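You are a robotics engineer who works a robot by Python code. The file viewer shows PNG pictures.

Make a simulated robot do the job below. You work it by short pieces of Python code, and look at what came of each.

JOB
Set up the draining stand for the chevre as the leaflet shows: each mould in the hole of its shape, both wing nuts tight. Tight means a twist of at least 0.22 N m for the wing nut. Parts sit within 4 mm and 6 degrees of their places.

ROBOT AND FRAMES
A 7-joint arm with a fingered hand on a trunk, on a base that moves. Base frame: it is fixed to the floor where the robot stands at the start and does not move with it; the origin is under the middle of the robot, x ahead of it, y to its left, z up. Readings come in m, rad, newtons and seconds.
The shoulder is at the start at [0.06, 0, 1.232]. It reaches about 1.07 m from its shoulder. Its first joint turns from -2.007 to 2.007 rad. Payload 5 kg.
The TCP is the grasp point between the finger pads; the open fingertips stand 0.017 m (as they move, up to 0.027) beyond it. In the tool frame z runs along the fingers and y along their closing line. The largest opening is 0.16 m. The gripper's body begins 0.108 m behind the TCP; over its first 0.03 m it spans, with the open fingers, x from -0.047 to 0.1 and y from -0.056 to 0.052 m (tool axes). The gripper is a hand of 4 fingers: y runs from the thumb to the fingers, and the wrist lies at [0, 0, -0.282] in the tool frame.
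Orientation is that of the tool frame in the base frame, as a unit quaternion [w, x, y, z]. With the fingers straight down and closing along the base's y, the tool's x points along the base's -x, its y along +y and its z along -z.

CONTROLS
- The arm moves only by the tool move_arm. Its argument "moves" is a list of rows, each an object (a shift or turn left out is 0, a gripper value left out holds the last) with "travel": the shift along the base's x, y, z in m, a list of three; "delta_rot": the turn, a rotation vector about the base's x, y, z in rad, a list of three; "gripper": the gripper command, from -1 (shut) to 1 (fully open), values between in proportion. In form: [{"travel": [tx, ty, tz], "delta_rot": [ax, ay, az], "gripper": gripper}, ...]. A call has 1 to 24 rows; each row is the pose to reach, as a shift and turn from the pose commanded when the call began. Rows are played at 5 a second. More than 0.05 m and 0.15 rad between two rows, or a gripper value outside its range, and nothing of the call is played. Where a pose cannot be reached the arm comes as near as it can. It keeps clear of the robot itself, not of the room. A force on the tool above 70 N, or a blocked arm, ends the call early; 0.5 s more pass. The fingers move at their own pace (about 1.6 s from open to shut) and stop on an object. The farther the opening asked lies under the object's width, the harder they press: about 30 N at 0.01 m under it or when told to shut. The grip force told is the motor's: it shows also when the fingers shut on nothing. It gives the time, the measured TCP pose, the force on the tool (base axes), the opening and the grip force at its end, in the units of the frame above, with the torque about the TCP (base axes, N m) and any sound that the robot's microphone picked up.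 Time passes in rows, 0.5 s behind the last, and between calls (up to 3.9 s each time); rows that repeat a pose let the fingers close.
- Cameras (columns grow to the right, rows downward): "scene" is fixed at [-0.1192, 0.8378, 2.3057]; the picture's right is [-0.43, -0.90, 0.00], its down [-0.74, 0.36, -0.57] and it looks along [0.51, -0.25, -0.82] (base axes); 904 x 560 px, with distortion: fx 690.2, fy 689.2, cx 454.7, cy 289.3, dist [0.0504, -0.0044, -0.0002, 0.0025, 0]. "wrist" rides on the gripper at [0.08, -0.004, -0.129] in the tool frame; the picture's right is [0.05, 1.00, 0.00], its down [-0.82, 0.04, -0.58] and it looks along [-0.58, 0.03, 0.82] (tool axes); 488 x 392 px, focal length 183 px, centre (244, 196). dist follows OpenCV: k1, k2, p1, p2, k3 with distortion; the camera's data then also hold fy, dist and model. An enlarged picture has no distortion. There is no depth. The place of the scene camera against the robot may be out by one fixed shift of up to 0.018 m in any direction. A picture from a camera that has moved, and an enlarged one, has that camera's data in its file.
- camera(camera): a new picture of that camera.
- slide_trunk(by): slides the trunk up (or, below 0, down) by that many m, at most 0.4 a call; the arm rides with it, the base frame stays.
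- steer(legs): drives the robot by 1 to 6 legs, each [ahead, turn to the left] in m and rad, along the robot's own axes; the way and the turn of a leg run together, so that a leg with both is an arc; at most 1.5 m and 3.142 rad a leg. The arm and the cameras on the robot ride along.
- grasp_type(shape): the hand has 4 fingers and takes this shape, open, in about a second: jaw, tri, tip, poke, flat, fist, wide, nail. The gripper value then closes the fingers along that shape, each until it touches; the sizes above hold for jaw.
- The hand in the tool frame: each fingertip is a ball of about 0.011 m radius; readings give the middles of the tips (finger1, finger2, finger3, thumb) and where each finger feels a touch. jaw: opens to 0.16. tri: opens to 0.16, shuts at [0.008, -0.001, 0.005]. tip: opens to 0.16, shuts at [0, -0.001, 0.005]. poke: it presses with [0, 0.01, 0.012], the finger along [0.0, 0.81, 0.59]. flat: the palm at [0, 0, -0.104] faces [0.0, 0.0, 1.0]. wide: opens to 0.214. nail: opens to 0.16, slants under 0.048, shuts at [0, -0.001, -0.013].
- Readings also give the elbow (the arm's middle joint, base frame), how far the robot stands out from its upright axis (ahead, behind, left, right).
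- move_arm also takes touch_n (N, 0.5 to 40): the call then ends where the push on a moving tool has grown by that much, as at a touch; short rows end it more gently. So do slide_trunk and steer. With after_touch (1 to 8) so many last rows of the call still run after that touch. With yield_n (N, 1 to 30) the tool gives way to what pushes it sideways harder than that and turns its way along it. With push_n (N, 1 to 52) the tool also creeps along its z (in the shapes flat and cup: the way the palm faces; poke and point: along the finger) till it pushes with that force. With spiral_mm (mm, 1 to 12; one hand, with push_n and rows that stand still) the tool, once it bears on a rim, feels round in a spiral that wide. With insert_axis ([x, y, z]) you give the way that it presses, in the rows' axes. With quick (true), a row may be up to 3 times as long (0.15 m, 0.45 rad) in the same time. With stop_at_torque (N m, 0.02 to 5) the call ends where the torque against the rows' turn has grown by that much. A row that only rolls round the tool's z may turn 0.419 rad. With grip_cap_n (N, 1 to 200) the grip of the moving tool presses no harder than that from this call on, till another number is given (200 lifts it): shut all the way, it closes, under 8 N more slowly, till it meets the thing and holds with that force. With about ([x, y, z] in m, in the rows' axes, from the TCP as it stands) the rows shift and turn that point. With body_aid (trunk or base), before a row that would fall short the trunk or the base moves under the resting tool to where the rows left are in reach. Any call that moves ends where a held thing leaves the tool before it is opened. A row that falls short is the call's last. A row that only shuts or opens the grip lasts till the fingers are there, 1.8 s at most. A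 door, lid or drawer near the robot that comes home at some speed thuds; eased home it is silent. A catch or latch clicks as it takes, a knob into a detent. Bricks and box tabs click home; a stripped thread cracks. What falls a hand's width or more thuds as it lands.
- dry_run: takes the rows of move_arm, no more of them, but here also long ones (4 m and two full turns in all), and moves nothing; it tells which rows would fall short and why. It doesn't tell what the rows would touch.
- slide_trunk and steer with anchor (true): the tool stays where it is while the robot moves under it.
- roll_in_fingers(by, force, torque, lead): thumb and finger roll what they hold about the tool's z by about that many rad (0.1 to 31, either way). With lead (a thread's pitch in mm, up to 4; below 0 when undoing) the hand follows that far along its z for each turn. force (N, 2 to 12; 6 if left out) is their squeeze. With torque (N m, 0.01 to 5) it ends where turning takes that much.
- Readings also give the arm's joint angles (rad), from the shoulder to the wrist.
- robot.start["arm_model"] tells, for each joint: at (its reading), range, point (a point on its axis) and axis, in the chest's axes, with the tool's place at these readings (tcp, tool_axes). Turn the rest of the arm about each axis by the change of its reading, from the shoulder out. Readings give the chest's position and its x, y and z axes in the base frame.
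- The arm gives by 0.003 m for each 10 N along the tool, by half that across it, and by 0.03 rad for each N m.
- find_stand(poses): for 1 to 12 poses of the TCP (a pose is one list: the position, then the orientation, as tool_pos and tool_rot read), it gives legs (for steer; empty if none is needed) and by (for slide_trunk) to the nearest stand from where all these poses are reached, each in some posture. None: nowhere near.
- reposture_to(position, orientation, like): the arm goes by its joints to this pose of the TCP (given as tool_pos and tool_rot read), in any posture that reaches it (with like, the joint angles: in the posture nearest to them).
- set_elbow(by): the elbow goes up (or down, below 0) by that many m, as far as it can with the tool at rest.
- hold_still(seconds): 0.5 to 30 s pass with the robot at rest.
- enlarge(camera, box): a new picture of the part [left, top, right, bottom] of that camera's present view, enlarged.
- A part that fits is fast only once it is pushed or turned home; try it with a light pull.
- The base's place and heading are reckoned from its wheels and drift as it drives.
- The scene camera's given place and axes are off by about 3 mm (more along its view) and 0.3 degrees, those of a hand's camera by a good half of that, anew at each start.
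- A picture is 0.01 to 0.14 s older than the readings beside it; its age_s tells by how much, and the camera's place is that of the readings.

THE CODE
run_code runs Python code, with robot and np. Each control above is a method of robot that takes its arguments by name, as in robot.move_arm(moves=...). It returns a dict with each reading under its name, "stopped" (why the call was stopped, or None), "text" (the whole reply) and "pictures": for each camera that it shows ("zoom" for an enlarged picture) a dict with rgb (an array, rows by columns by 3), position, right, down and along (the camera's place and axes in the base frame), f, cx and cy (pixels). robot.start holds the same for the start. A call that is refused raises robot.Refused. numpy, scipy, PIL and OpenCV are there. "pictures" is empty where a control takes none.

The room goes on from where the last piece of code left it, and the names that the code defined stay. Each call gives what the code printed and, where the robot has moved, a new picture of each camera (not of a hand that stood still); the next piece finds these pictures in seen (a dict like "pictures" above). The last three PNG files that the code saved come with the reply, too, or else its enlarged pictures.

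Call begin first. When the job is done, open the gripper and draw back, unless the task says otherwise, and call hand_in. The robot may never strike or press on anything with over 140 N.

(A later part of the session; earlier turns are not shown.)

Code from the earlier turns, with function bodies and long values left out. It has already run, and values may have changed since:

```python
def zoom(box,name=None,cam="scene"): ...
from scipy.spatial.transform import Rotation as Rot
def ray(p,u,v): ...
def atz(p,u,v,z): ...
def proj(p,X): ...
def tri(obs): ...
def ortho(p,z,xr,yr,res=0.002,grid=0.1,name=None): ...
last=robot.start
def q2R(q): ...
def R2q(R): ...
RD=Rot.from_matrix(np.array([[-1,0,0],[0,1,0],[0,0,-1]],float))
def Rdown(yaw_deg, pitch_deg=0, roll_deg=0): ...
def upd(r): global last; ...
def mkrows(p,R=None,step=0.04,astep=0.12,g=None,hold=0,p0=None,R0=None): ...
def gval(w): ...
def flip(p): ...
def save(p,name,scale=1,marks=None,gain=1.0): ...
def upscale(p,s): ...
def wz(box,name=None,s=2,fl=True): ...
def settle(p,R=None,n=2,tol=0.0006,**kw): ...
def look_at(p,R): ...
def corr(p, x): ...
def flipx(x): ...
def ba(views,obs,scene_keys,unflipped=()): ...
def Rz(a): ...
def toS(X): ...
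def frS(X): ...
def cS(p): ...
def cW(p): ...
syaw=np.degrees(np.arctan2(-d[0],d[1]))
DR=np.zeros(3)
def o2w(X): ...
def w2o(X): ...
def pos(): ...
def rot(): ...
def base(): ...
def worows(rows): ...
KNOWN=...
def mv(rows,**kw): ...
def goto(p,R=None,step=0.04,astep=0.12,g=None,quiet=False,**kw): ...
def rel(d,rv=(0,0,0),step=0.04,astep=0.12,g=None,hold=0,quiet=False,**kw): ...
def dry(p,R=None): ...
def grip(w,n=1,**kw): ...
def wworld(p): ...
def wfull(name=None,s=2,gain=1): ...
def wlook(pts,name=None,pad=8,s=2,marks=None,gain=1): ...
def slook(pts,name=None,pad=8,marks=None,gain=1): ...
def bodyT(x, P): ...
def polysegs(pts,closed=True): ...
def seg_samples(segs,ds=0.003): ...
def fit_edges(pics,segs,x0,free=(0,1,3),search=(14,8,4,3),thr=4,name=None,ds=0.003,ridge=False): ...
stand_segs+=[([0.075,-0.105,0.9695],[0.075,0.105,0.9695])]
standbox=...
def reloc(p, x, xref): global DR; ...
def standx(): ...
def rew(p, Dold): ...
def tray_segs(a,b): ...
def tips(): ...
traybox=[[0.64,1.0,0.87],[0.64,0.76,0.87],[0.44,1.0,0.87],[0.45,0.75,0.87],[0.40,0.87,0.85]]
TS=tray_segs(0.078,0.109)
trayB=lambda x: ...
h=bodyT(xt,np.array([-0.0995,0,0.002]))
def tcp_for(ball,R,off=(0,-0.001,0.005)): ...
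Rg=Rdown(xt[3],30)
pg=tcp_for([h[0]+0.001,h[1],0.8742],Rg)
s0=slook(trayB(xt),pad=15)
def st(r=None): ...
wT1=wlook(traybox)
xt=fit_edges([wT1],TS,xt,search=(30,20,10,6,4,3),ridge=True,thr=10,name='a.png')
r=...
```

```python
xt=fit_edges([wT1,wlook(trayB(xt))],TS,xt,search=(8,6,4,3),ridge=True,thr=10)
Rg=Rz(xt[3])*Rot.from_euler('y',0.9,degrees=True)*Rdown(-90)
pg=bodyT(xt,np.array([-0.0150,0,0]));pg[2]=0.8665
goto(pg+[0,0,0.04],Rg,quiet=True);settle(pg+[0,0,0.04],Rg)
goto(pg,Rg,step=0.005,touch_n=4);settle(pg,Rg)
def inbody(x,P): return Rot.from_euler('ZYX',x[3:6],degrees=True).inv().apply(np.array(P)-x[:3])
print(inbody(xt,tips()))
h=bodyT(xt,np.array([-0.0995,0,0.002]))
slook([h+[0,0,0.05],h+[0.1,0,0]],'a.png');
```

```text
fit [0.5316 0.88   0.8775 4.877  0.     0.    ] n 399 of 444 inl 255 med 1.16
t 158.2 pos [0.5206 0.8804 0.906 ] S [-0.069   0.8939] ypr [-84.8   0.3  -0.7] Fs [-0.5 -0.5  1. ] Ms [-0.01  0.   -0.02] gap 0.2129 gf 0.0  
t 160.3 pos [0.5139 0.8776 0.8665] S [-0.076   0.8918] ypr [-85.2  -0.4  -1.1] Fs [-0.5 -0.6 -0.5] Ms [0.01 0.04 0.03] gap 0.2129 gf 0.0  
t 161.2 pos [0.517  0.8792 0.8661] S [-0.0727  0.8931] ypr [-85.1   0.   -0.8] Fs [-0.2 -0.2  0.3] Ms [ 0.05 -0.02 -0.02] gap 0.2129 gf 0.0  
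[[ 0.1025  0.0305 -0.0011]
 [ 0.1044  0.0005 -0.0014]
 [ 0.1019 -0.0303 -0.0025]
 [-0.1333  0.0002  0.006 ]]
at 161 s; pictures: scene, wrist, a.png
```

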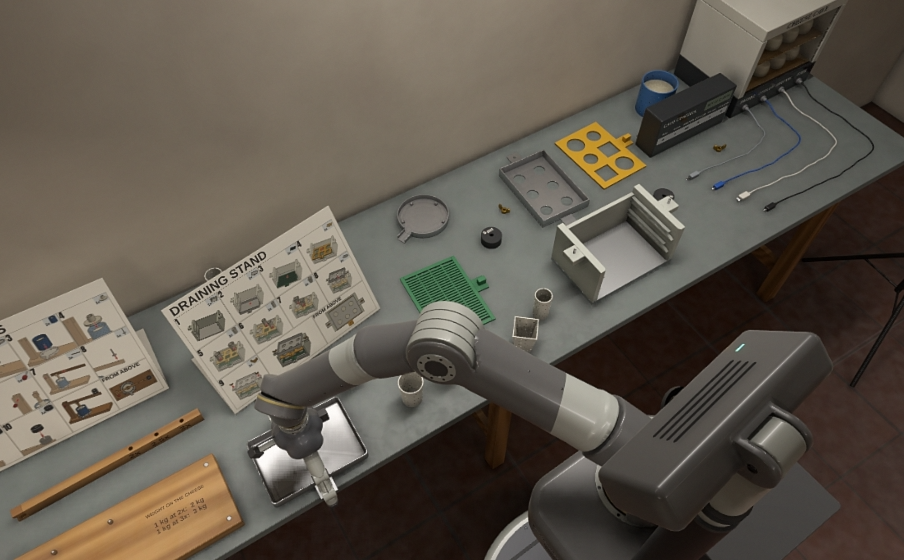

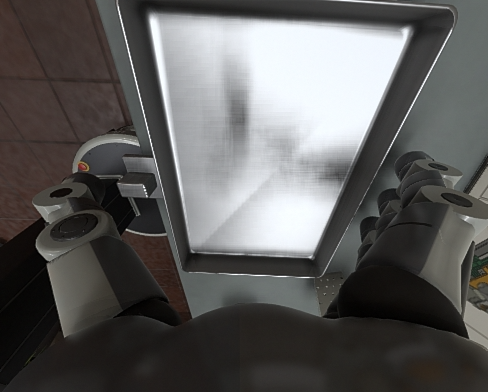

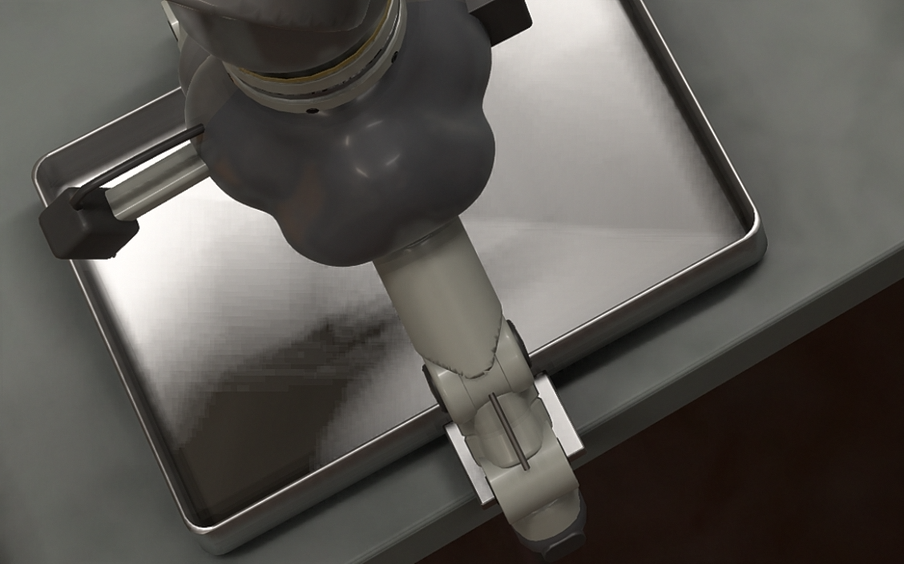

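```python
rel([0,0,-0.001],quiet=True)
for g in(0.82,0.74,0.66):
    mv([{'gripper':g}]*2);st();print(inbody(xt,tips()).round(4).tolist())
rel([0,0,0.015],step=0.003,hold=3);print(inbody(xt,tips()).round(4).tolist())
w=wfull();x1=fit_edges([w],TS,xt+[0,0,0.015,0,0,0],free=range(6),search=(14,8,6,4,3),ridge=True,thr=10,name='a.png')
```

```text
t 163.2 pos [0.5171 0.8789 0.8649] S [-0.0727  0.8928] ypr [-85.1   0.1  -0.9] Fs [-0.2  0.   0.6] Ms [-0.02  0.07  0.01] gap 0.1944 gf 5.9  {'touch': [[0.0298, 0.0941, -0.0141], [0.0008, 0.0942, -0.0142], [-0.0299, 0.0938, -0.0139], [-0.0001, -0.0963, -0.0135]]}
[[0.0903, 0.0293, -0.0112], [0.0915, -0.0004, -0.01], [0.0908, -0.0301, -0.0102], [-0.1227, -0.0004, -0.0037]]
t 164.3 pos [0.5171 0.8789 0.8663] S [-0.0727  0.8928] ypr [-85.1   0.1  -0.9] Fs [-0.5  0.2  3.3] Ms [-0.01 -0.02  0.  ] gap 0.1934 gf 23.5  {'touch': [[0.03, 0.0936, -0.013], [-0.0001, 0.0943, -0.0139], [-0.0301, 0.0935, -0.013], [0.0006, -0.0958, -0.0125]]}
[[0.0903, 0.0293, -0.0098], [0.0897, 0.0001, -0.0095], [0.0901, -0.0299, -0.0095], [-0.1224, 0.0004, -0.0039]]
t 164.9 pos [0.5174 0.8789 0.8664] S [-0.0724  0.8927] ypr [-85.    0.2  -0.8] Fs [-0.3 -0.   3.9] Ms [ 0.11  0.07 -0.02] gap 0.193 gf 29.5  {'touch': [[0.0298, 0.0934, -0.0128], [0.0003, 0.0935, -0.0135], [-0.0302, 0.0935, -0.0121], [-0.0001, -0.0957, -0.012]]}
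[[0.0894, 0.0305, -0.0102], [0.09, 0.0002, -0.0093], [0.0892, -0.0299, -0.0098], [-0.1221, 0.0002, -0.004]]
t 166.6 pos [0.515  0.8814 0.8791] S [-0.0745  0.8955] ypr [-85.    0.1  -0.9] Fs [-0.2  0.1 -3.6] Ms [0.04 0.02 0.04] gap 0.1929 gf 30.3  {'touch': [[0.0302, 0.0927, -0.0127], [-0.0001, 0.0945, -0.0134], [-0.0295, 0.0948, -0.0132], [0.0001, -0.0961, -0.0118]]}
[[0.0872, 0.0333, 0.0023], [0.0878, 0.003, 0.0033], [0.0871, -0.0271, 0.0028], [-0.1242, 0.0029, 0.0089]]
fit [ 0.5302  0.879   0.8896  4.8269 -0.0089 -0.6042] n 181 of 222 inl 179 med 0.15
at 167 s; pictures: scene, wrist, a.png
```

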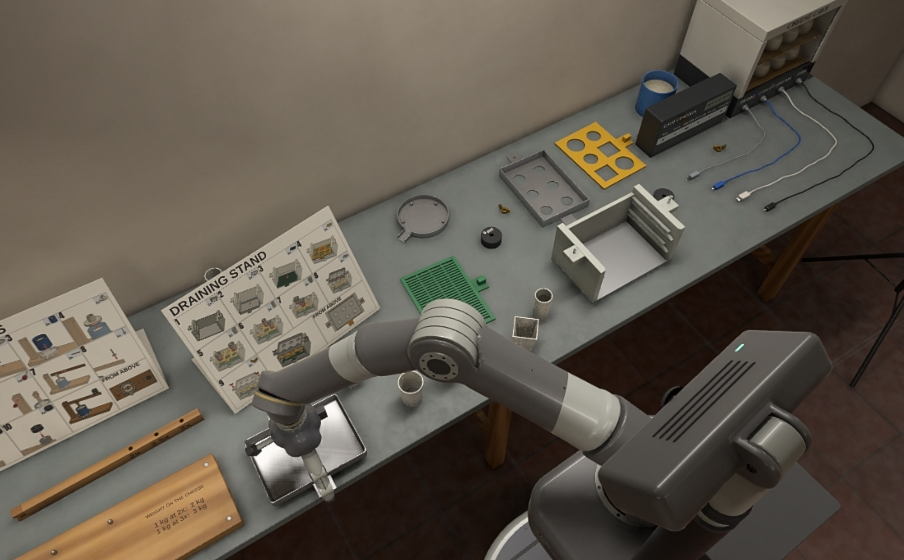

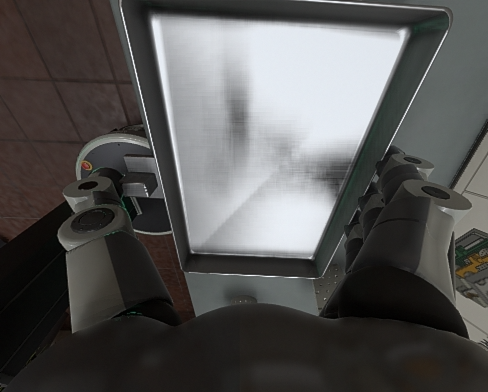

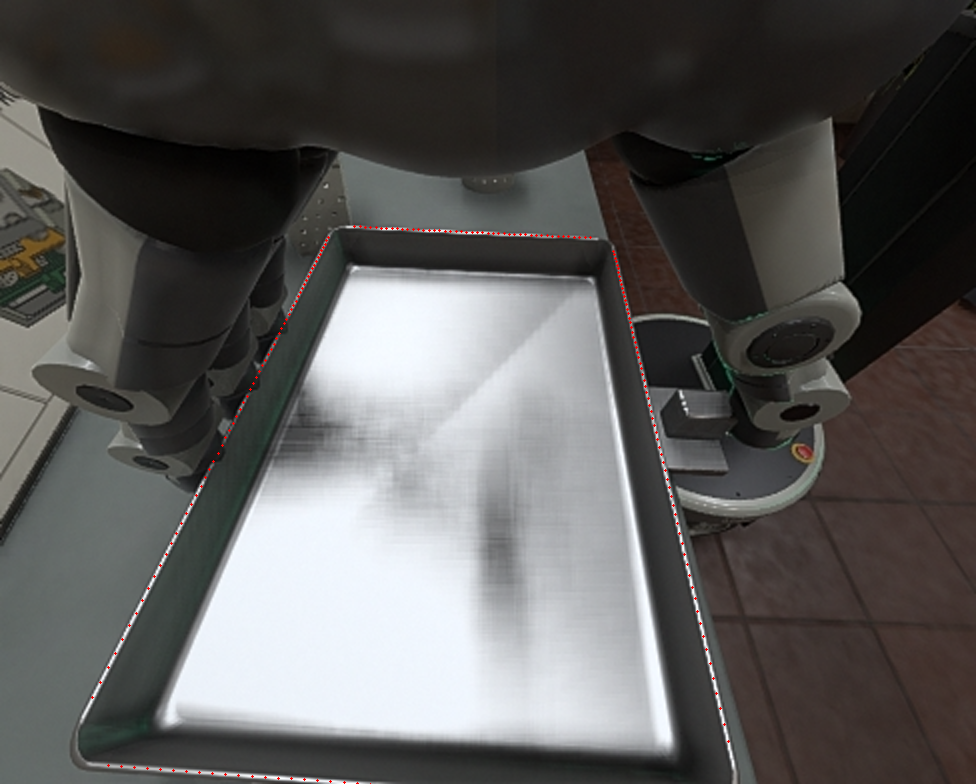

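```python
def xR(x): return Rot.from_euler('ZYX',x[3:6],degrees=True)
def sethold(x,p=None):
    global Hp,HR
    tp,tR=(pos(),rot()) if p is None else (p['tp'],p['tR'])
    Hp=tR.inv().apply(x[:3]-tp);HR=tR.inv()*xR(x);print('hold',Hp,np.round((RD*HR).as_euler('ZYX',degrees=True),2))
def objx(): return np.r_[pos()+rot().apply(Hp),(rot()*HR).as_euler('ZYX',degrees=True)]
def tool_for(p,ypr):
    R=Rot.from_euler('ZYX',ypr,degrees=True)*HR.inv();return np.array(p)-R.apply(Hp),R
def objS(x=None):
    x=objx() if x is None else x;return np.r_[toS(x[:3]),x[3]-syaw,x[4:6]]
sethold(x1)
rel([0,0,0.12],step=0.015)
p,R=tool_for(frS([-0.19,0,1.01]),[syaw,0,0]);dry(p,R)
goto(p,R,step=0.025)
w=wfull();x1=fit_edges([w],TS,objx(),free=range(6),search=(14,8,6,4,3),ridge=True,thr=10,name='a.png');sethold(x1);print(objS())
```

```text
hold [-0.0037  0.0148 -0.0108] [89.85 -0.9  -0.73]
t 168.7 pos [0.5195 0.8806 1.0011] S [-0.0701  0.8942] ypr [-85.4   0.3  -0.9] Fs [-0.5 -0.4 -3.5] Ms [-0.02  0.03 -0.02] gap 0.1933 gf 29.7  {'touch': [[0.029, 0.0931, -0.0135], [0.0, 0.0941, -0.0127], [-0.0297, 0.0939, -0.013], [0.0, -0.0956, -0.0124]]}
dry: every row is in reach
t 175.7 pos [0.4884 0.1611 1.0008] S [-0.1798  0.1824] ypr [-83.4   0.9  -0.8] Fs [-0.   1.3 -0.4] Ms [-0.05  0.01  0.01] gap 0.1718 gf 0.1 STOP: stopped in row 7: the held thing left the tool; the commanded pose is now the measured one {'stopped in row 7': 'the held thing left the tool; the commanded pose is now the measured one'}
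fit [  0.4891   0.1428   1.0018   5.9396 -22.6048  10.4194] n 27 of 222 inl 17 med 0.55
hold [-0.0182 -0.0014 -0.0012] [ 89.7  -23.37   9.49]
[ -0.1811   0.1642   1.0018  -0.343  -22.6048  10.4194]
at 176 s; pictures: scene, wrist, a.png
```

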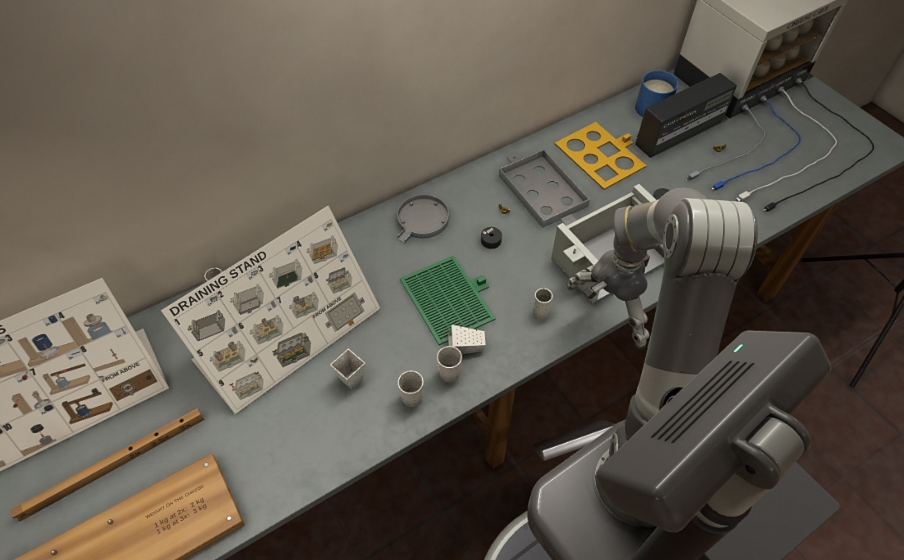

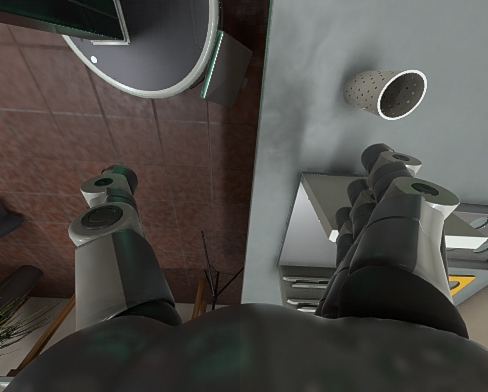

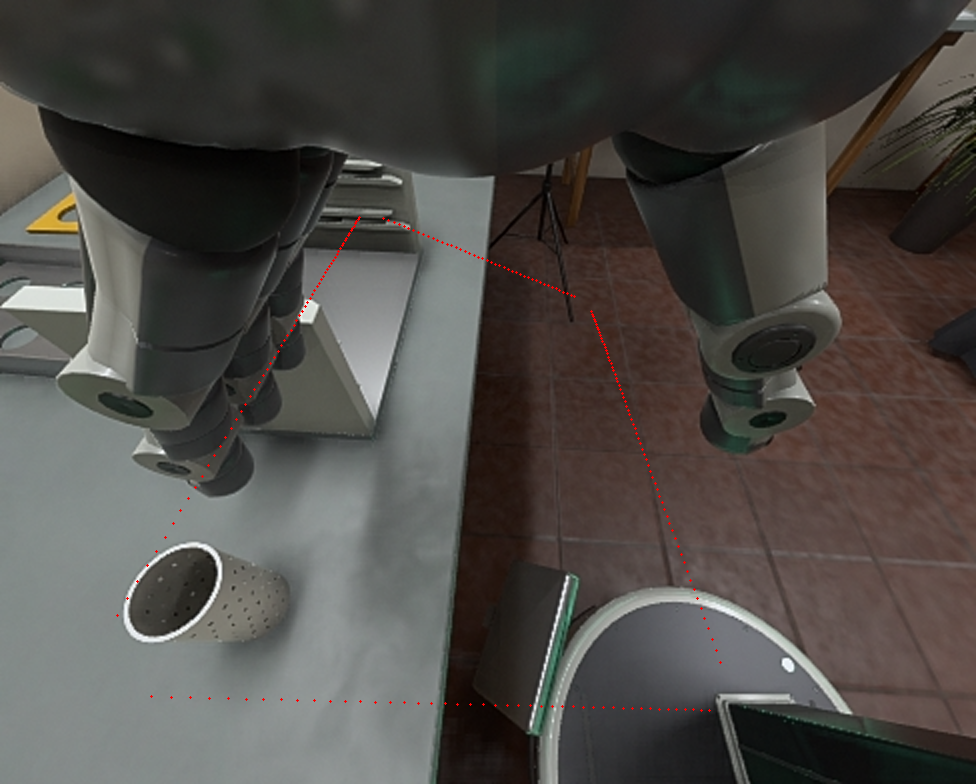

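```python
print(last['text'])
upd(robot.hold_still(seconds=3));print(last['text'])
rel([-0.03,0.03,0.08])
zoom([400,260,580,420],'a.png');save(zoom([440,380,700,560]),'b.png',gain=1.5)
wfull('c.png',gain=1.4);
```

```text
t: 175.7
tool_pos: [0.474, 0.1634, 1.0008]
tool_rot: [-0.01, 0.662, 0.749, 0.0]
force: [-0.2, 1.3, -0.4]
moment: [-0.05, 0.0, 0.01]
finger_gap: 0.1718
grasp_force: 0.1
shape: wide
fingertips: [[0.0307, 0.0991, 0.0009], [0.0006, 0.0996, 0.0013], [-0.0306, 0.099, 0.0019], [-0.0001, -0.1011, -0.0006]]
joint angles: [0.766, 0.375, 0.091, 2.143, -0.241, 0.749, -0.787]
elbow: [0.2433, 0.2754, 1.5759]
joints allow a turn about the tool's z of: [5.934, -2.793]
trunk travel left (down, up): [-0.841, 0.149]
robot x, y, heading: [0.0346, 0.3666, 0.173]
stands out: [0.511, 0.302, 0.345, 0.345]
chest position: [0.0355, 0.3671, 1.2317]
chest axes: [[0.9855, 0.1694, -0.0003], [-0.1694, 0.9855, -0.001], [0.0002, 0.001, 1.0]]
stopped in row 7: the held thing left the tool; the commanded pose is now the measured one
t: 179.4
tool_pos: [0.4736, 0.1629, 1.0007]
tool_rot: [-0.01, 0.664, 0.748, 0.001]
force: [0.1, -0.3, -0.2]
mean force: [0.06, 0.02, -0.21]
moment: [0.02, -0.03, -0.01]
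finger_gap: 0.1753
grasp_force: 0.1
shape: wide
fingertips: [[0.0307, 0.0991, 0.0009], [0.0006, 0.0996, 0.0013], [-0.0306, 0.099, 0.0019], [-0.0001, -0.1011, -0.0006]]
joint angles: [0.766, 0.374, 0.091, 2.143, -0.241, 0.749, -0.785]
elbow: [0.2433, 0.2754, 1.5759]
trunk travel left (down, up): [-0.841, 0.149]
robot x, y, heading: [0.0346, 0.3666, 0.173]
stands out: [0.511, 0.302, 0.345, 0.345]
chest position: [0.034, 0.3657, 1.2322]
chest axes: [[0.9855, 0.1696, 0.0], [-0.1696, 0.9855, 0.0], [0.0001, 0.0, 1.0]]
heard: thud
t 180.5 pos [0.4567 0.19   1.079 ] S [-0.2081  0.2147] ypr [-83.7   0.8  -0.5] Fs [-0.   0.7 -0.3] Ms [-0.01  0.03 -0.01] gap 0.1753 gf 0.0
at 180 s; pictures: scene, wrist, a.png, b.png, c.png
```

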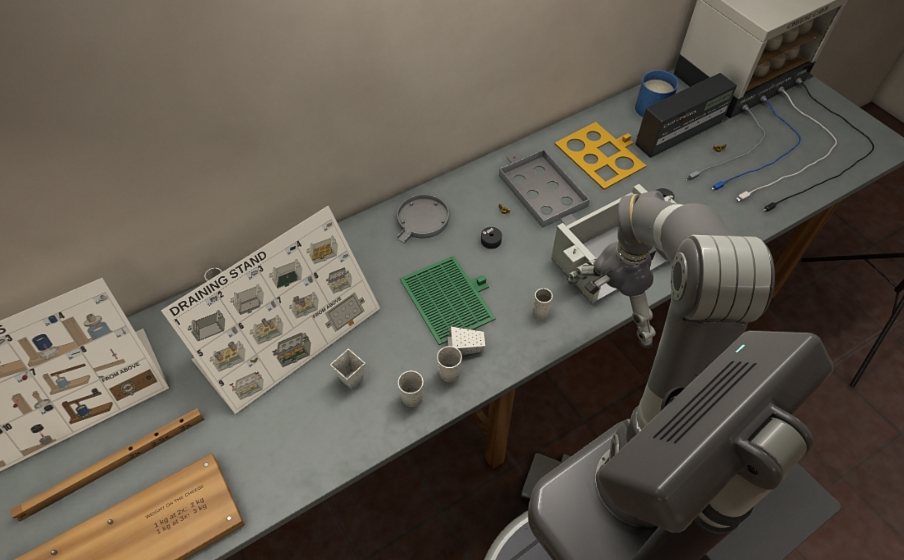

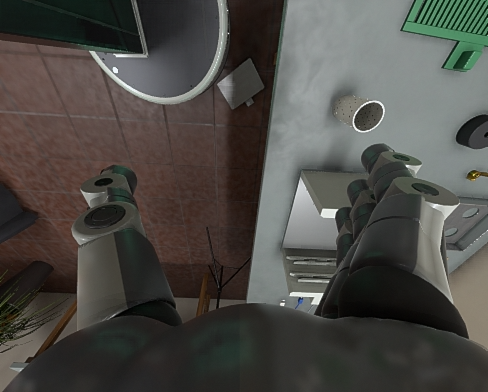

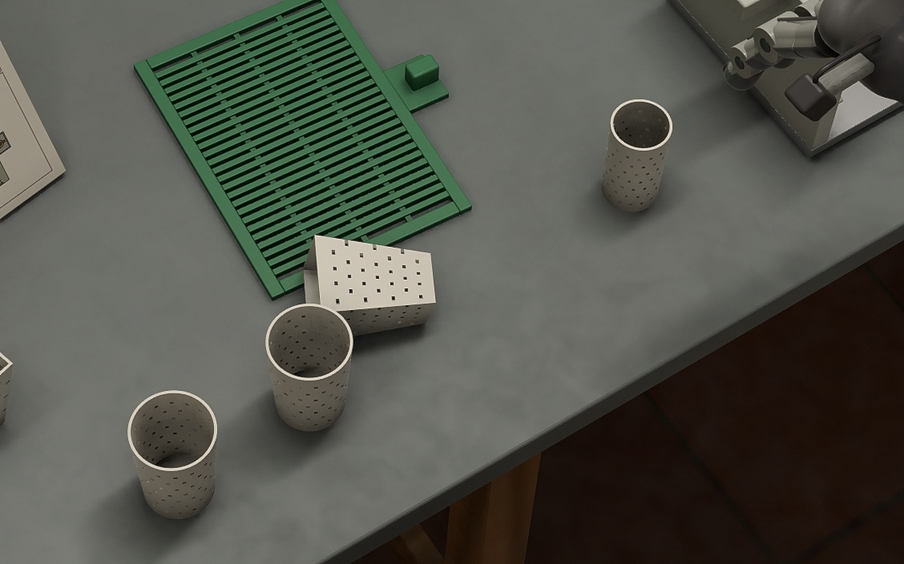

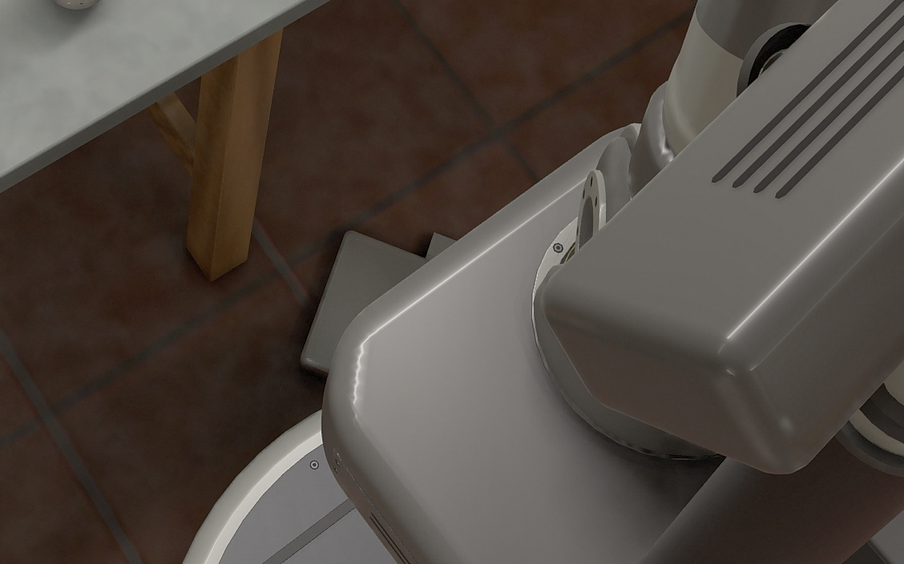

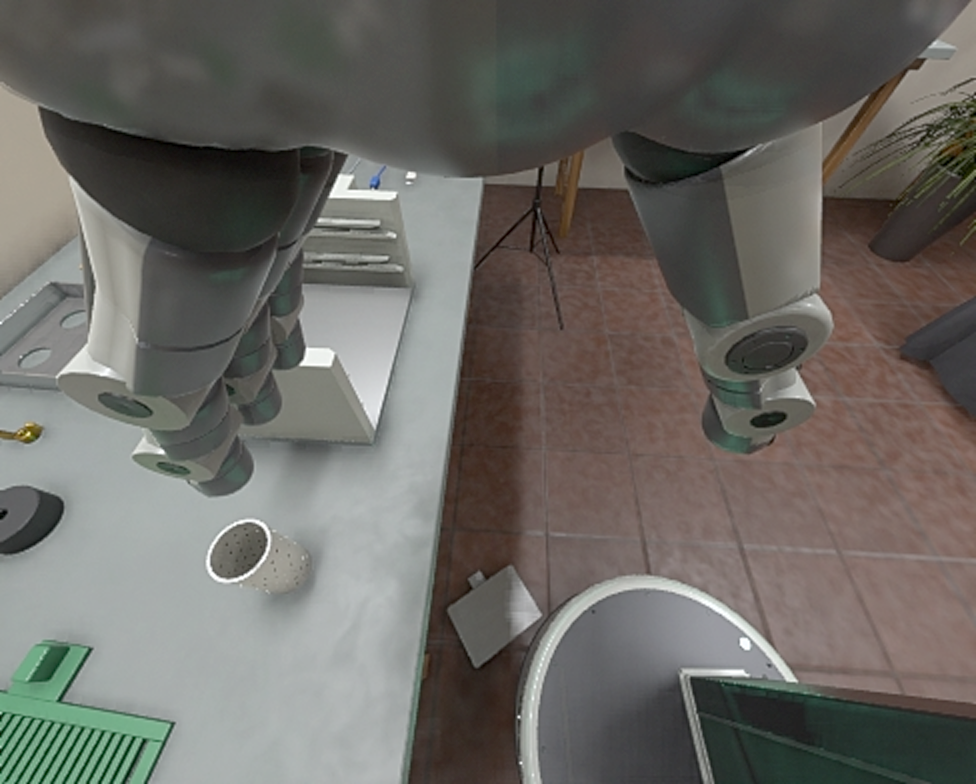

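```python
upd(robot.grasp_type(shape='wide'))
wf=wlook([[0.3,0.05,0],[0.55,0.05,0],[0.3,0.3,0],[0.55,0.3,0]],'a.png',gain=1.5)
goto([0.42,0.45,1.15],Rdown(-60))
s=slook(standbox,pad=10);fit_edges([s],stand_segs,standx(),search=(14,8,4,3),name='b.png')
dry([0.30,0.70,1.15],Rdown(-170,20))
goto([0.30,0.70,1.15],Rdown(-170,20))
wfull('c.png',gain=1.4);
```

```text
t 183.3 pos [0.4188 0.4507 1.1479] S [-0.2173  0.478 ] ypr [-60.5  -0.2   0.1] Fs [-0.1 -0.1 -0.2] Ms [ 0.02 -0.    0.  ] gap 0.2136 gf 0.0  
fit [ 0.6871 -0.0009  0.      6.2464  0.      0.    ] n 319 of 348 inl 307 med 0.28
dry: every row is in reach
t 187.2 pos [0.3011 0.7011 1.1553] S [-0.3069  0.7397] ypr [-169.9  -20.     0.4] Fs [-0.3 -0.2  0.2] Ms [ 0.01 -0.    0.  ] gap 0.2136 gf 0.1
at 187 s; pictures: scene, wrist, a.png, b.png, c.png
```

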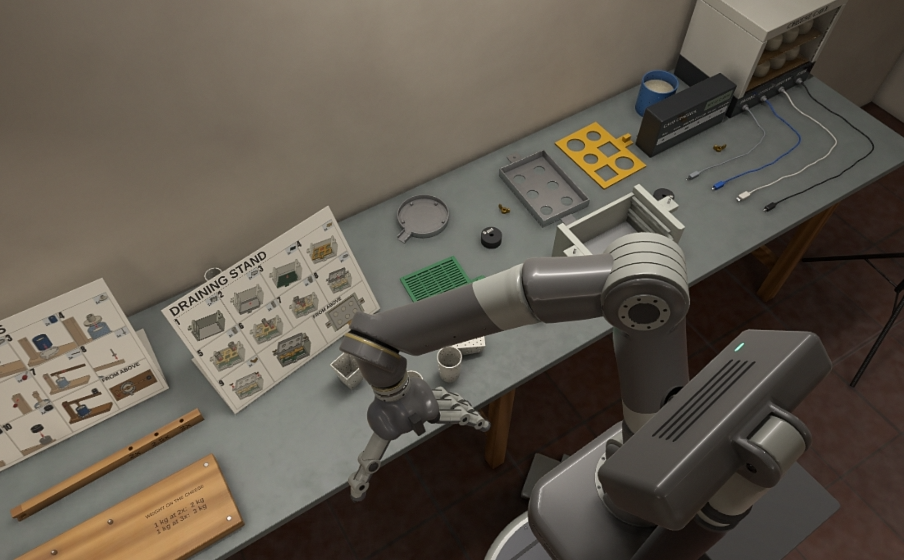

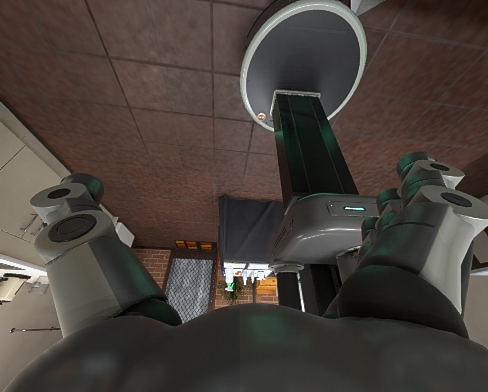

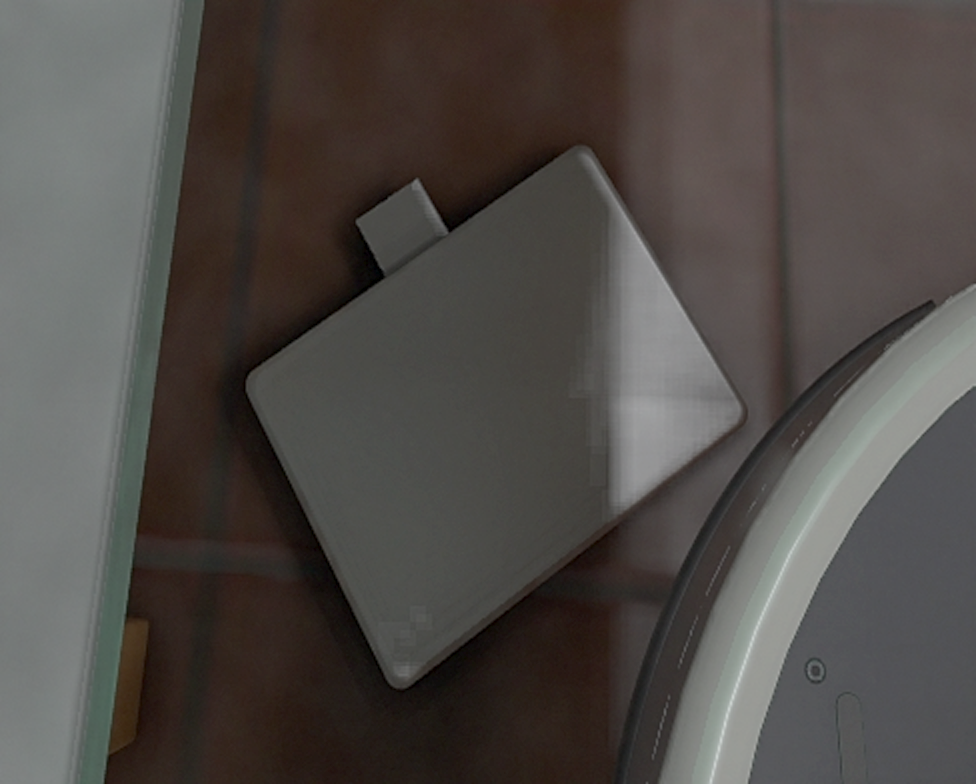

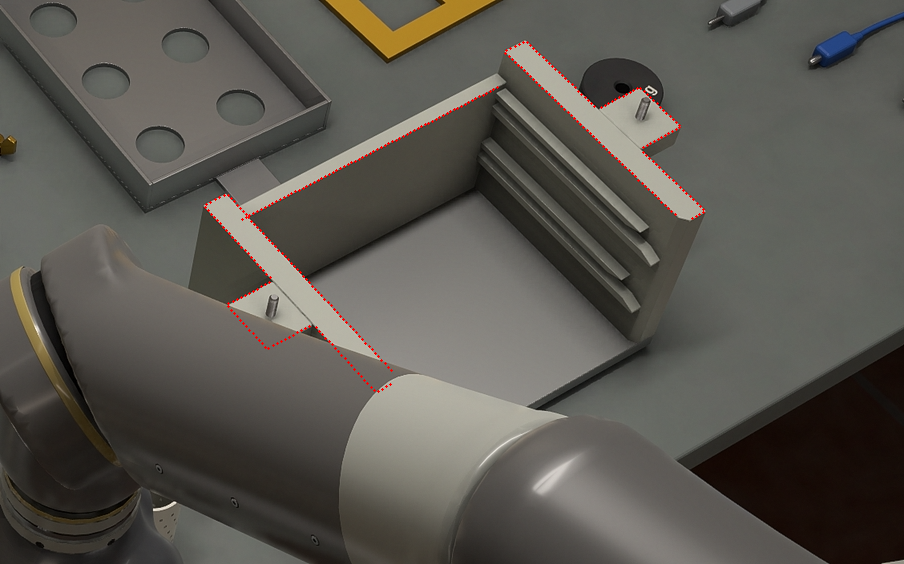

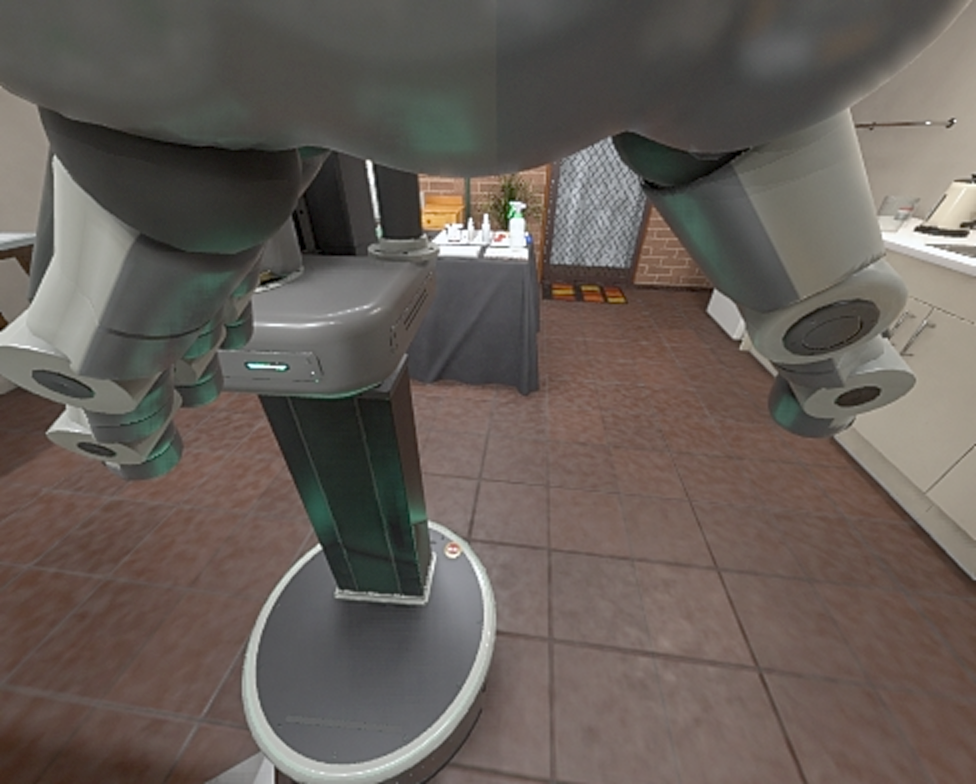

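```python
wb=wfull()
print('cloth table',atz(wb,530,395,0),atz(wb,420,385,0),'counter',atz(wb,840,440,0),atz(wb,975,570,0))
C=[atz(wf,*uv,0.028) for uv in[(242,377),(588,139),(752,417),(397,693)]];print(np.array(C))
print('tab',atz(wf,356,219,0.023),atz(wf,418,180,0.023))
goto([0.45,0.42,1.15],Rdown(0),quiet=True);st()
r=upd(robot.steer(legs=[[-0.28,0]]));st();print(base(),last['stands out'])
```

```text
cloth table [-1.3819  0.5822  0.    ] [-1.3232 -0.0896  0.    ] counter [-1.3701  2.1869  0.    ] [-0.6817  2.2814  0.    ]
[[0.561  0.2035 0.028 ]
 [0.3968 0.0589 0.028 ]
 [0.295  0.1768 0.028 ]
 [0.456  0.3206 0.028 ]]
tab [0.517  0.1195 0.023 ] [0.487  0.0946 0.023 ]
t 193.0 pos [0.4497 0.4226 1.1502] S [-0.1895  0.4466] ypr [-0.1 -0.1  0.1] Fs [ 0.6 -0.3  0.5] Ms [ 0.02 -0.01  0.  ] gap 0.2136 gf 0.1  
t 194.8 pos [0.1631 0.3705 1.1509] S [-0.4801  0.4261] ypr [-0.5 -0.5  0. ] Fs [-0.4 -0.5  0. ] Ms [ 0.01 -0.06  0.01] gap 0.2136 gf 0.1  
[-0.2348  0.3153  8.9399] [0.463, 0.302, 0.345, 0.345]
at 195 s; pictures: scene, wrist
```

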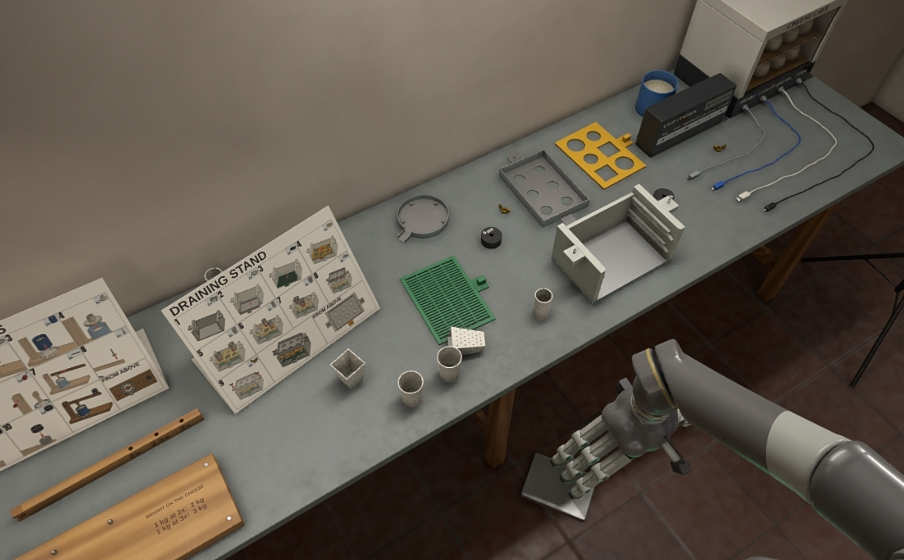

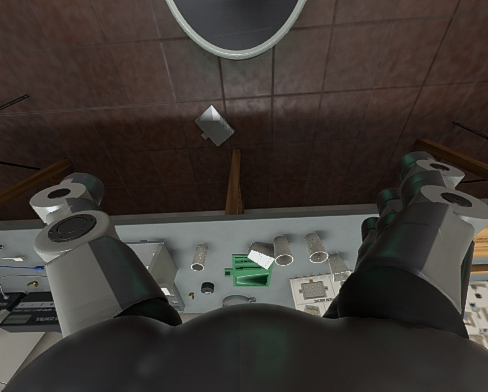

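```python
r=upd(robot.steer(legs=[[0.10,0]]));print(base())
goto([0.29,0.30,1.15],Rdown(-49))
r=upd(robot.slide_trunk(by=-0.38,touch_n=15));st()
r=upd(robot.slide_trunk(by=-0.37,touch_n=15));st();print(last['elbow'],last['trunk travel left (down, up)'],last['joint angles'])
wfull('a.png',gain=1.4);
```

```text
[-0.1351  0.3335  9.1691]
t 198.3 pos [0.2896 0.3004 1.1511] S [-0.3621  0.3426] ypr [-49.   -0.1   0.2] Fs [-0.7 -0.5 -0.5] Ms [-0.02 -0.01  0.02] gap 0.2136 gf 0.0  
t 222.5 pos [0.291  0.3003 0.7719] S [-0.3608  0.3424] ypr [-49.   -0.1   0.2] Fs [-0.2  0.1  0.1] Ms [-0.04  0.   -0.01] gap 0.2136 gf 0.1  
t 246.1 pos [0.2907 0.3    0.4013] S [-0.3611  0.3421] ypr [-49.   -0.1   0.2] Fs [-0.8  0.3  0.1] Ms [-0.02  0.04  0.01] gap 0.2136 gf 0.1  
[-0.0688, 0.3489, 0.8722] [-0.091, 0.899] [0.696, -0.052, 0.408, 2.218, -0.283, 1.136, -1.169]
at 246 s; pictures: scene, wrist, a.png
```

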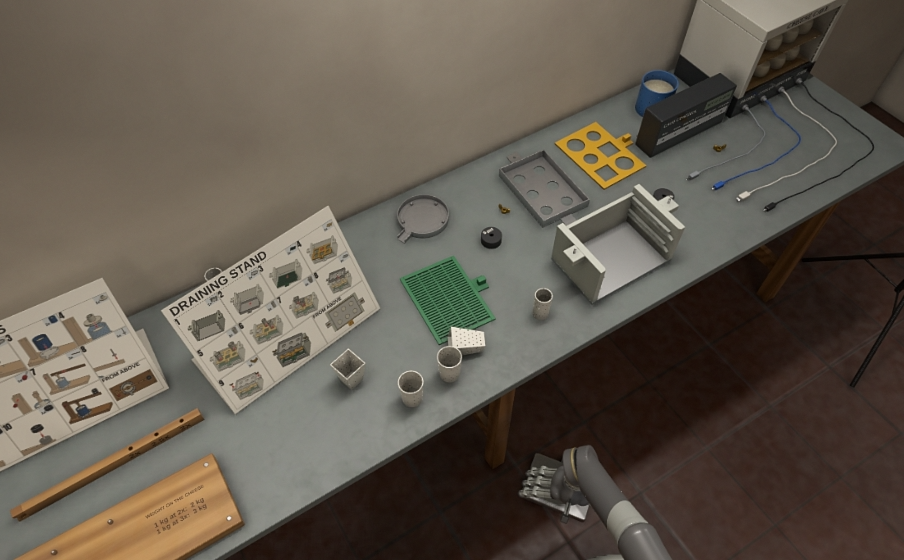

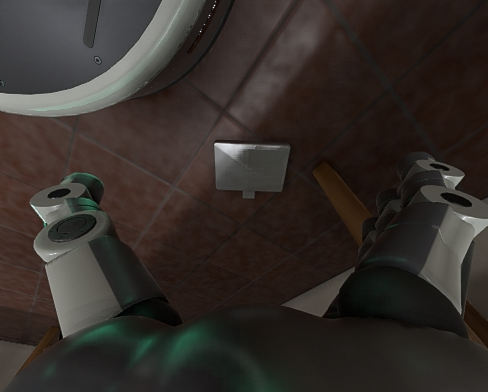

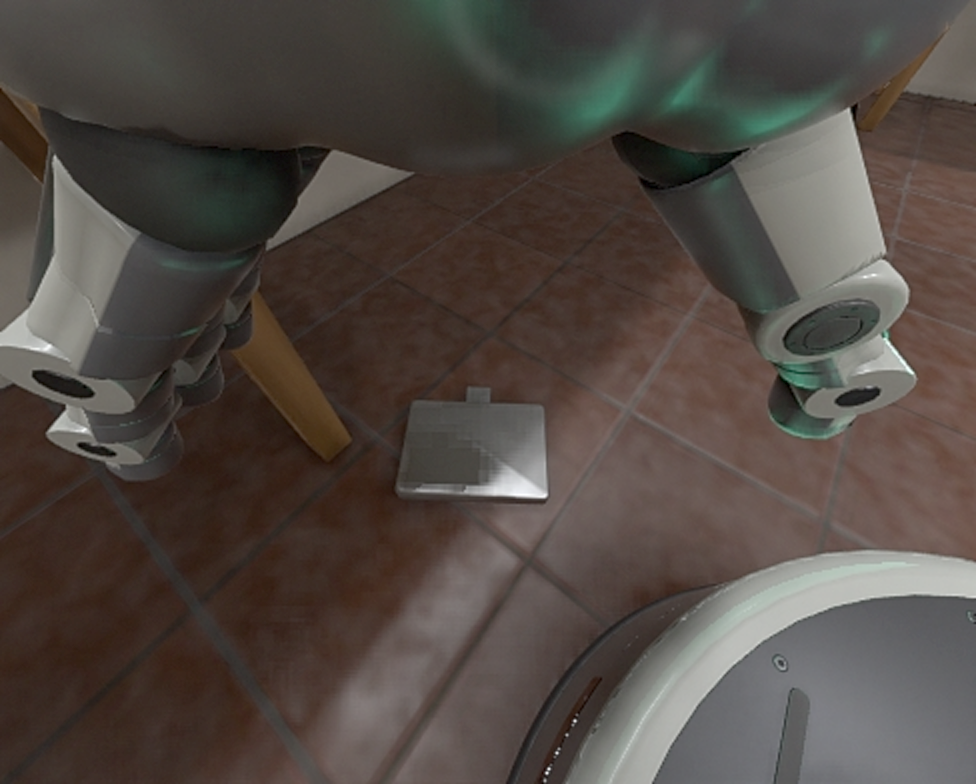

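```python
goto([0.38,0.22,0.25],Rdown(-49),quiet=True)
look_at([0.42,0.20,0.15],Rdown(-49,0));print(last['elbow'])
fb=[[0.561,0.2035,0.028],[0.3968,0.0589,0.028],[0.295,0.1768,0.028],[0.456,0.3206,0.028],[0.505,0.10,0.02]]
f1=wlook(fb,'a.png',gain=1.4)
dry([0.492,0.118,0.10],Rdown(-49,-20))
look_at([0.492,0.118,0.10],Rdown(-49,-20));print(last['elbow'])
f2=wlook([[0.53,0.15,0.02],[0.46,0.08,0.02],[0.52,0.09,0.02],[0.46,0.15,0.02]],'b.png',gain=1.4)
```

```text
t 249.2 pos [0.4217 0.2024 0.1477] S [-0.2415  0.2308] ypr [-49.   -0.2   0.1] Fs [-0.   0.1 -0.1] Ms [-0.01 -0.02  0.02] gap 0.2136 gf 0.1  
[0.1694, 0.2196, 0.7455]
dry: every row is in reach
t 250.8 pos [0.4904 0.1199 0.099 ] S [-0.1822  0.1412] ypr [-49.2  20.1  -0.1] Fs [-0.   0.2 -0.2] Ms [0.   0.01 0.03] gap 0.2137 gf 0.0  
[0.2254, 0.1438, 0.5862]
at 251 s; pictures: scene, wrist, a.png, b.png
```

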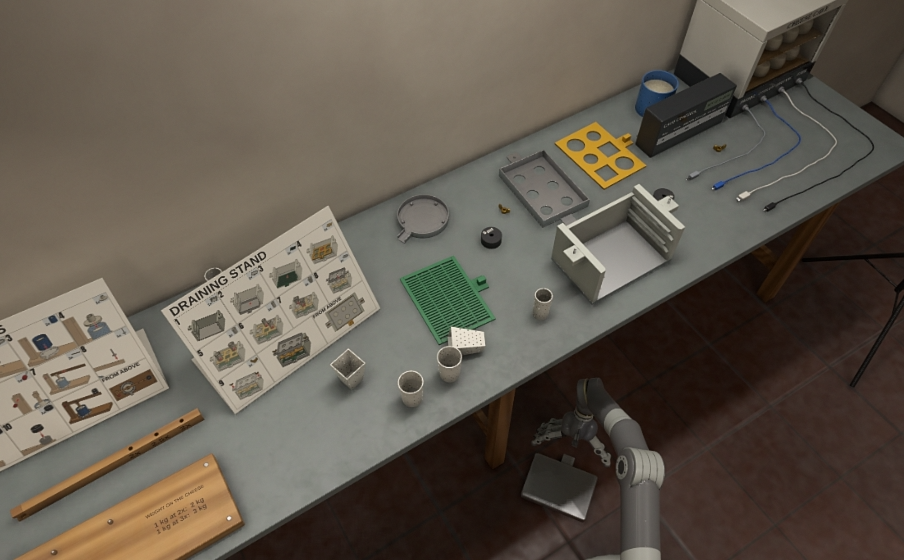

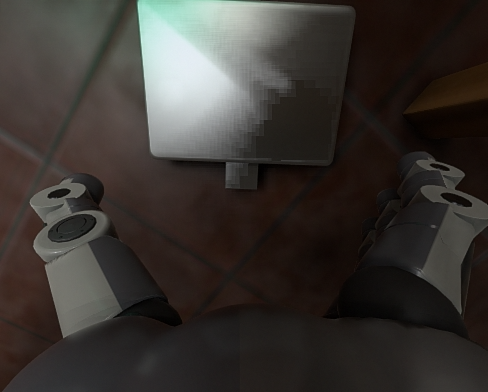

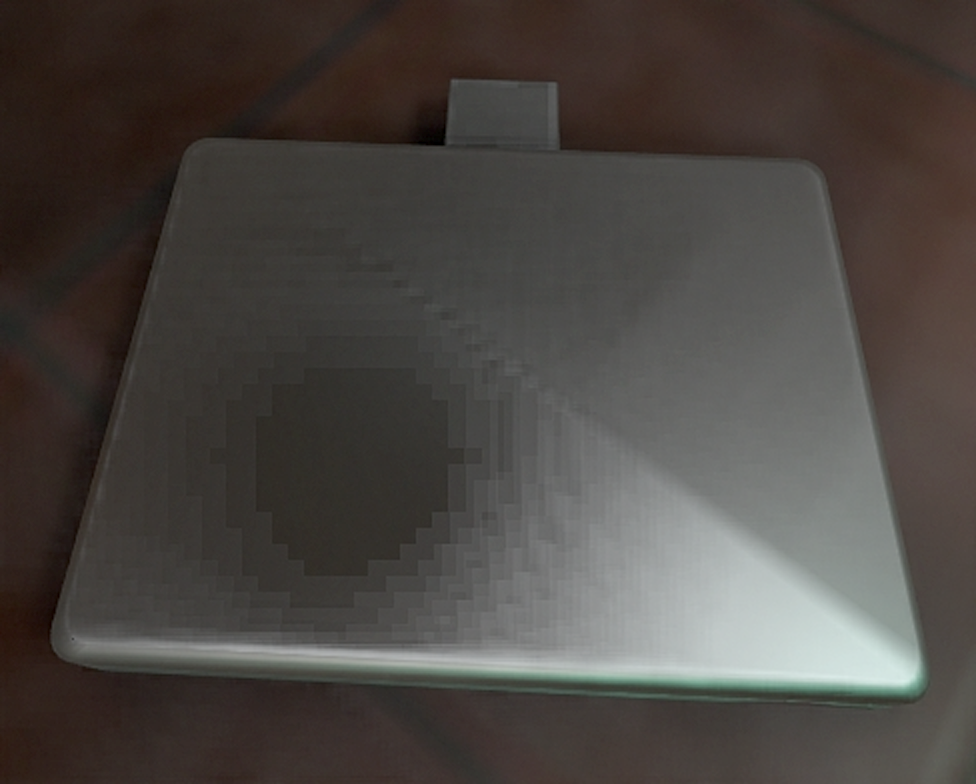

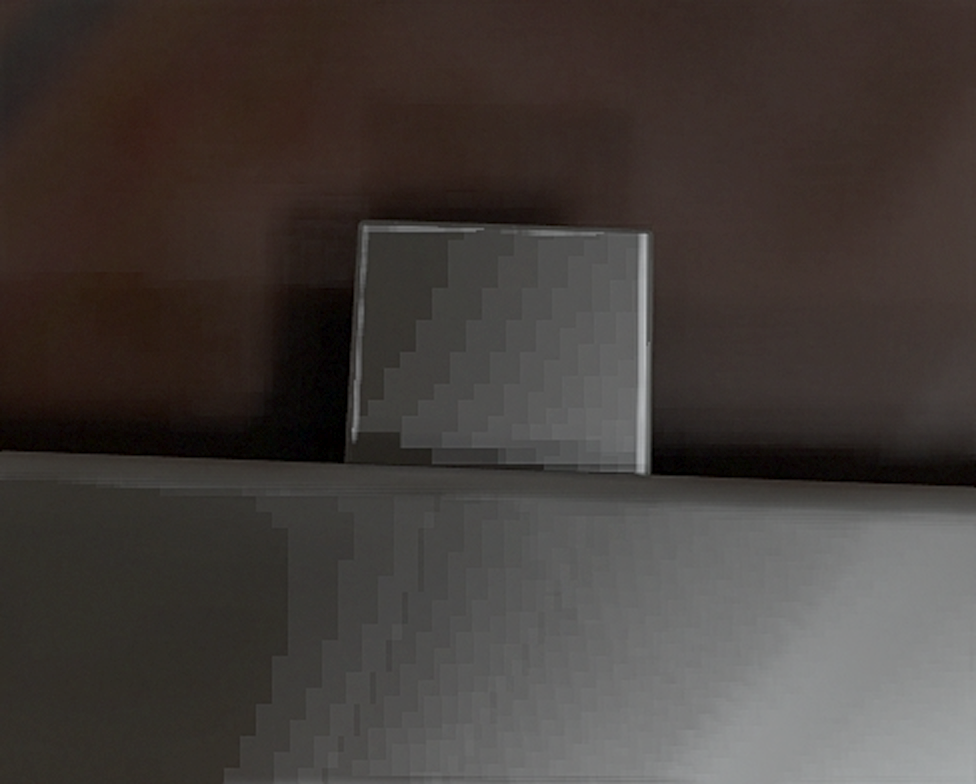

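```python
A=tri([(f1,451,79),(f2,360,221)]);B=tri([(f1,557,82),(f2,653,231)]);print(A,B,np.linalg.norm(A[0]-B[0]))
for z in(0.020,0.023,0.026):
    P=[atz(f2,*uv,z) for uv in[(360,221),(653,231),(345,463),(650,475)]];print(z,np.array(P)[:,:2].round(4).tolist(),np.linalg.norm(P[0]-P[1]),np.linalg.norm(P[2]-P[3]))
a,b=atz(f1,210,139,0.028),atz(f1,800,159,0.028);d=a-b;print(np.degrees(np.arctan2(d[1],d[0]))-90)
a,b=atz(f2,0,451,0.028),atz(f2,975,487,0.028);d=a-b;print(np.degrees(np.arctan2(d[1],d[0]))-90)
```

```text
(array([0.5171, 0.1175, 0.0228]), [0.0004135570907548267, 0.00041355709075491335]) (array([0.4876, 0.0915, 0.0235]), [0.0006041278685601543, 0.0006041278685601299]) 0.03927582087852464
0.02 [[0.5174, 0.1169], [0.4875, 0.0903], [0.4957, 0.1415], [0.4657, 0.1149]] 0.04001311864107991 0.04011601516741469
0.023 [[0.5167, 0.1173], [0.4872, 0.091], [0.4953, 0.1415], [0.4657, 0.1152]] 0.03948601359544283 0.039587554634376174
0.026 [[0.5161, 0.1176], [0.4869, 0.0917], [0.495, 0.1415], [0.4657, 0.1156]] 0.03895890854980577 0.03905909410133769
-48.25754371845403
-48.3191451186771
at 251 s; pictures: none, as the robot has not moved
```

```python
upd(robot.grasp_type(shape='tip'));grip(0.062)
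ball=np.array([0.4917,0.1162,0.0205]);Rg=Rdown(-48.3,-20,1.8)
print((Rg.apply([0,0.031,0.006])-Rg.apply([0,-0.031,0.004])))
pg=tcp_for(ball,Rg)
goto(pg+[0,0,0.025],Rg,quiet=True);settle(pg+[0,0,0.025],Rg)
goto(pg,Rg,step=0.005,touch_n=4);settle(pg,Rg);print(tips())
w=wlook([ball+[0.04,0.04,0],ball-[0.04,0.04,0],ball+[0.02,-0.02,0],ball+[-0.02,0.02,0]],'a.png',gain=1.5,marks=[ball])
```

```text
t 254.1 pos [0.4905 0.12   0.099 ] S [-0.1821  0.1413] ypr [-48.9  20.1  -0.2] Fs [0. 0. 0.] Ms [-0.05 -0.02  0.01] gap 0.062 gf 0.1  
[ 0.0463  0.0413 -0.    ]
t 256.1 pos [0.492  0.1156 0.0486] S [-0.1811  0.1369] ypr [-48.2  19.5   1.6] Fs [-0.1  0.  -0.5] Ms [0.03 0.01 0.03] gap 0.0616 gf 0.0  
t 257.6 pos [0.4928 0.1158 0.0255] S [-0.1803  0.137 ] ypr [-48.4  20.2   1.9] Fs [-0.3  0.5 -1. ] Ms [ 0.03 -0.04 -0.02] gap 0.0616 gf 0.1  
t 258.4 pos [0.494  0.1146 0.0223] S [-0.1793  0.1356] ypr [-48.5  19.6   1.6] Fs [-0.3  0.  -1.2] Ms [ 0.01  0.01 -0.01] gap 0.0616 gf 0.1  
[[0.5712 0.2132 0.0477]
 [0.5244 0.1437 0.018 ]
 [0.6082 0.1707 0.0277]
 [0.4601 0.0872 0.0173]]
at 258 s; pictures: scene, wrist, a.png
```

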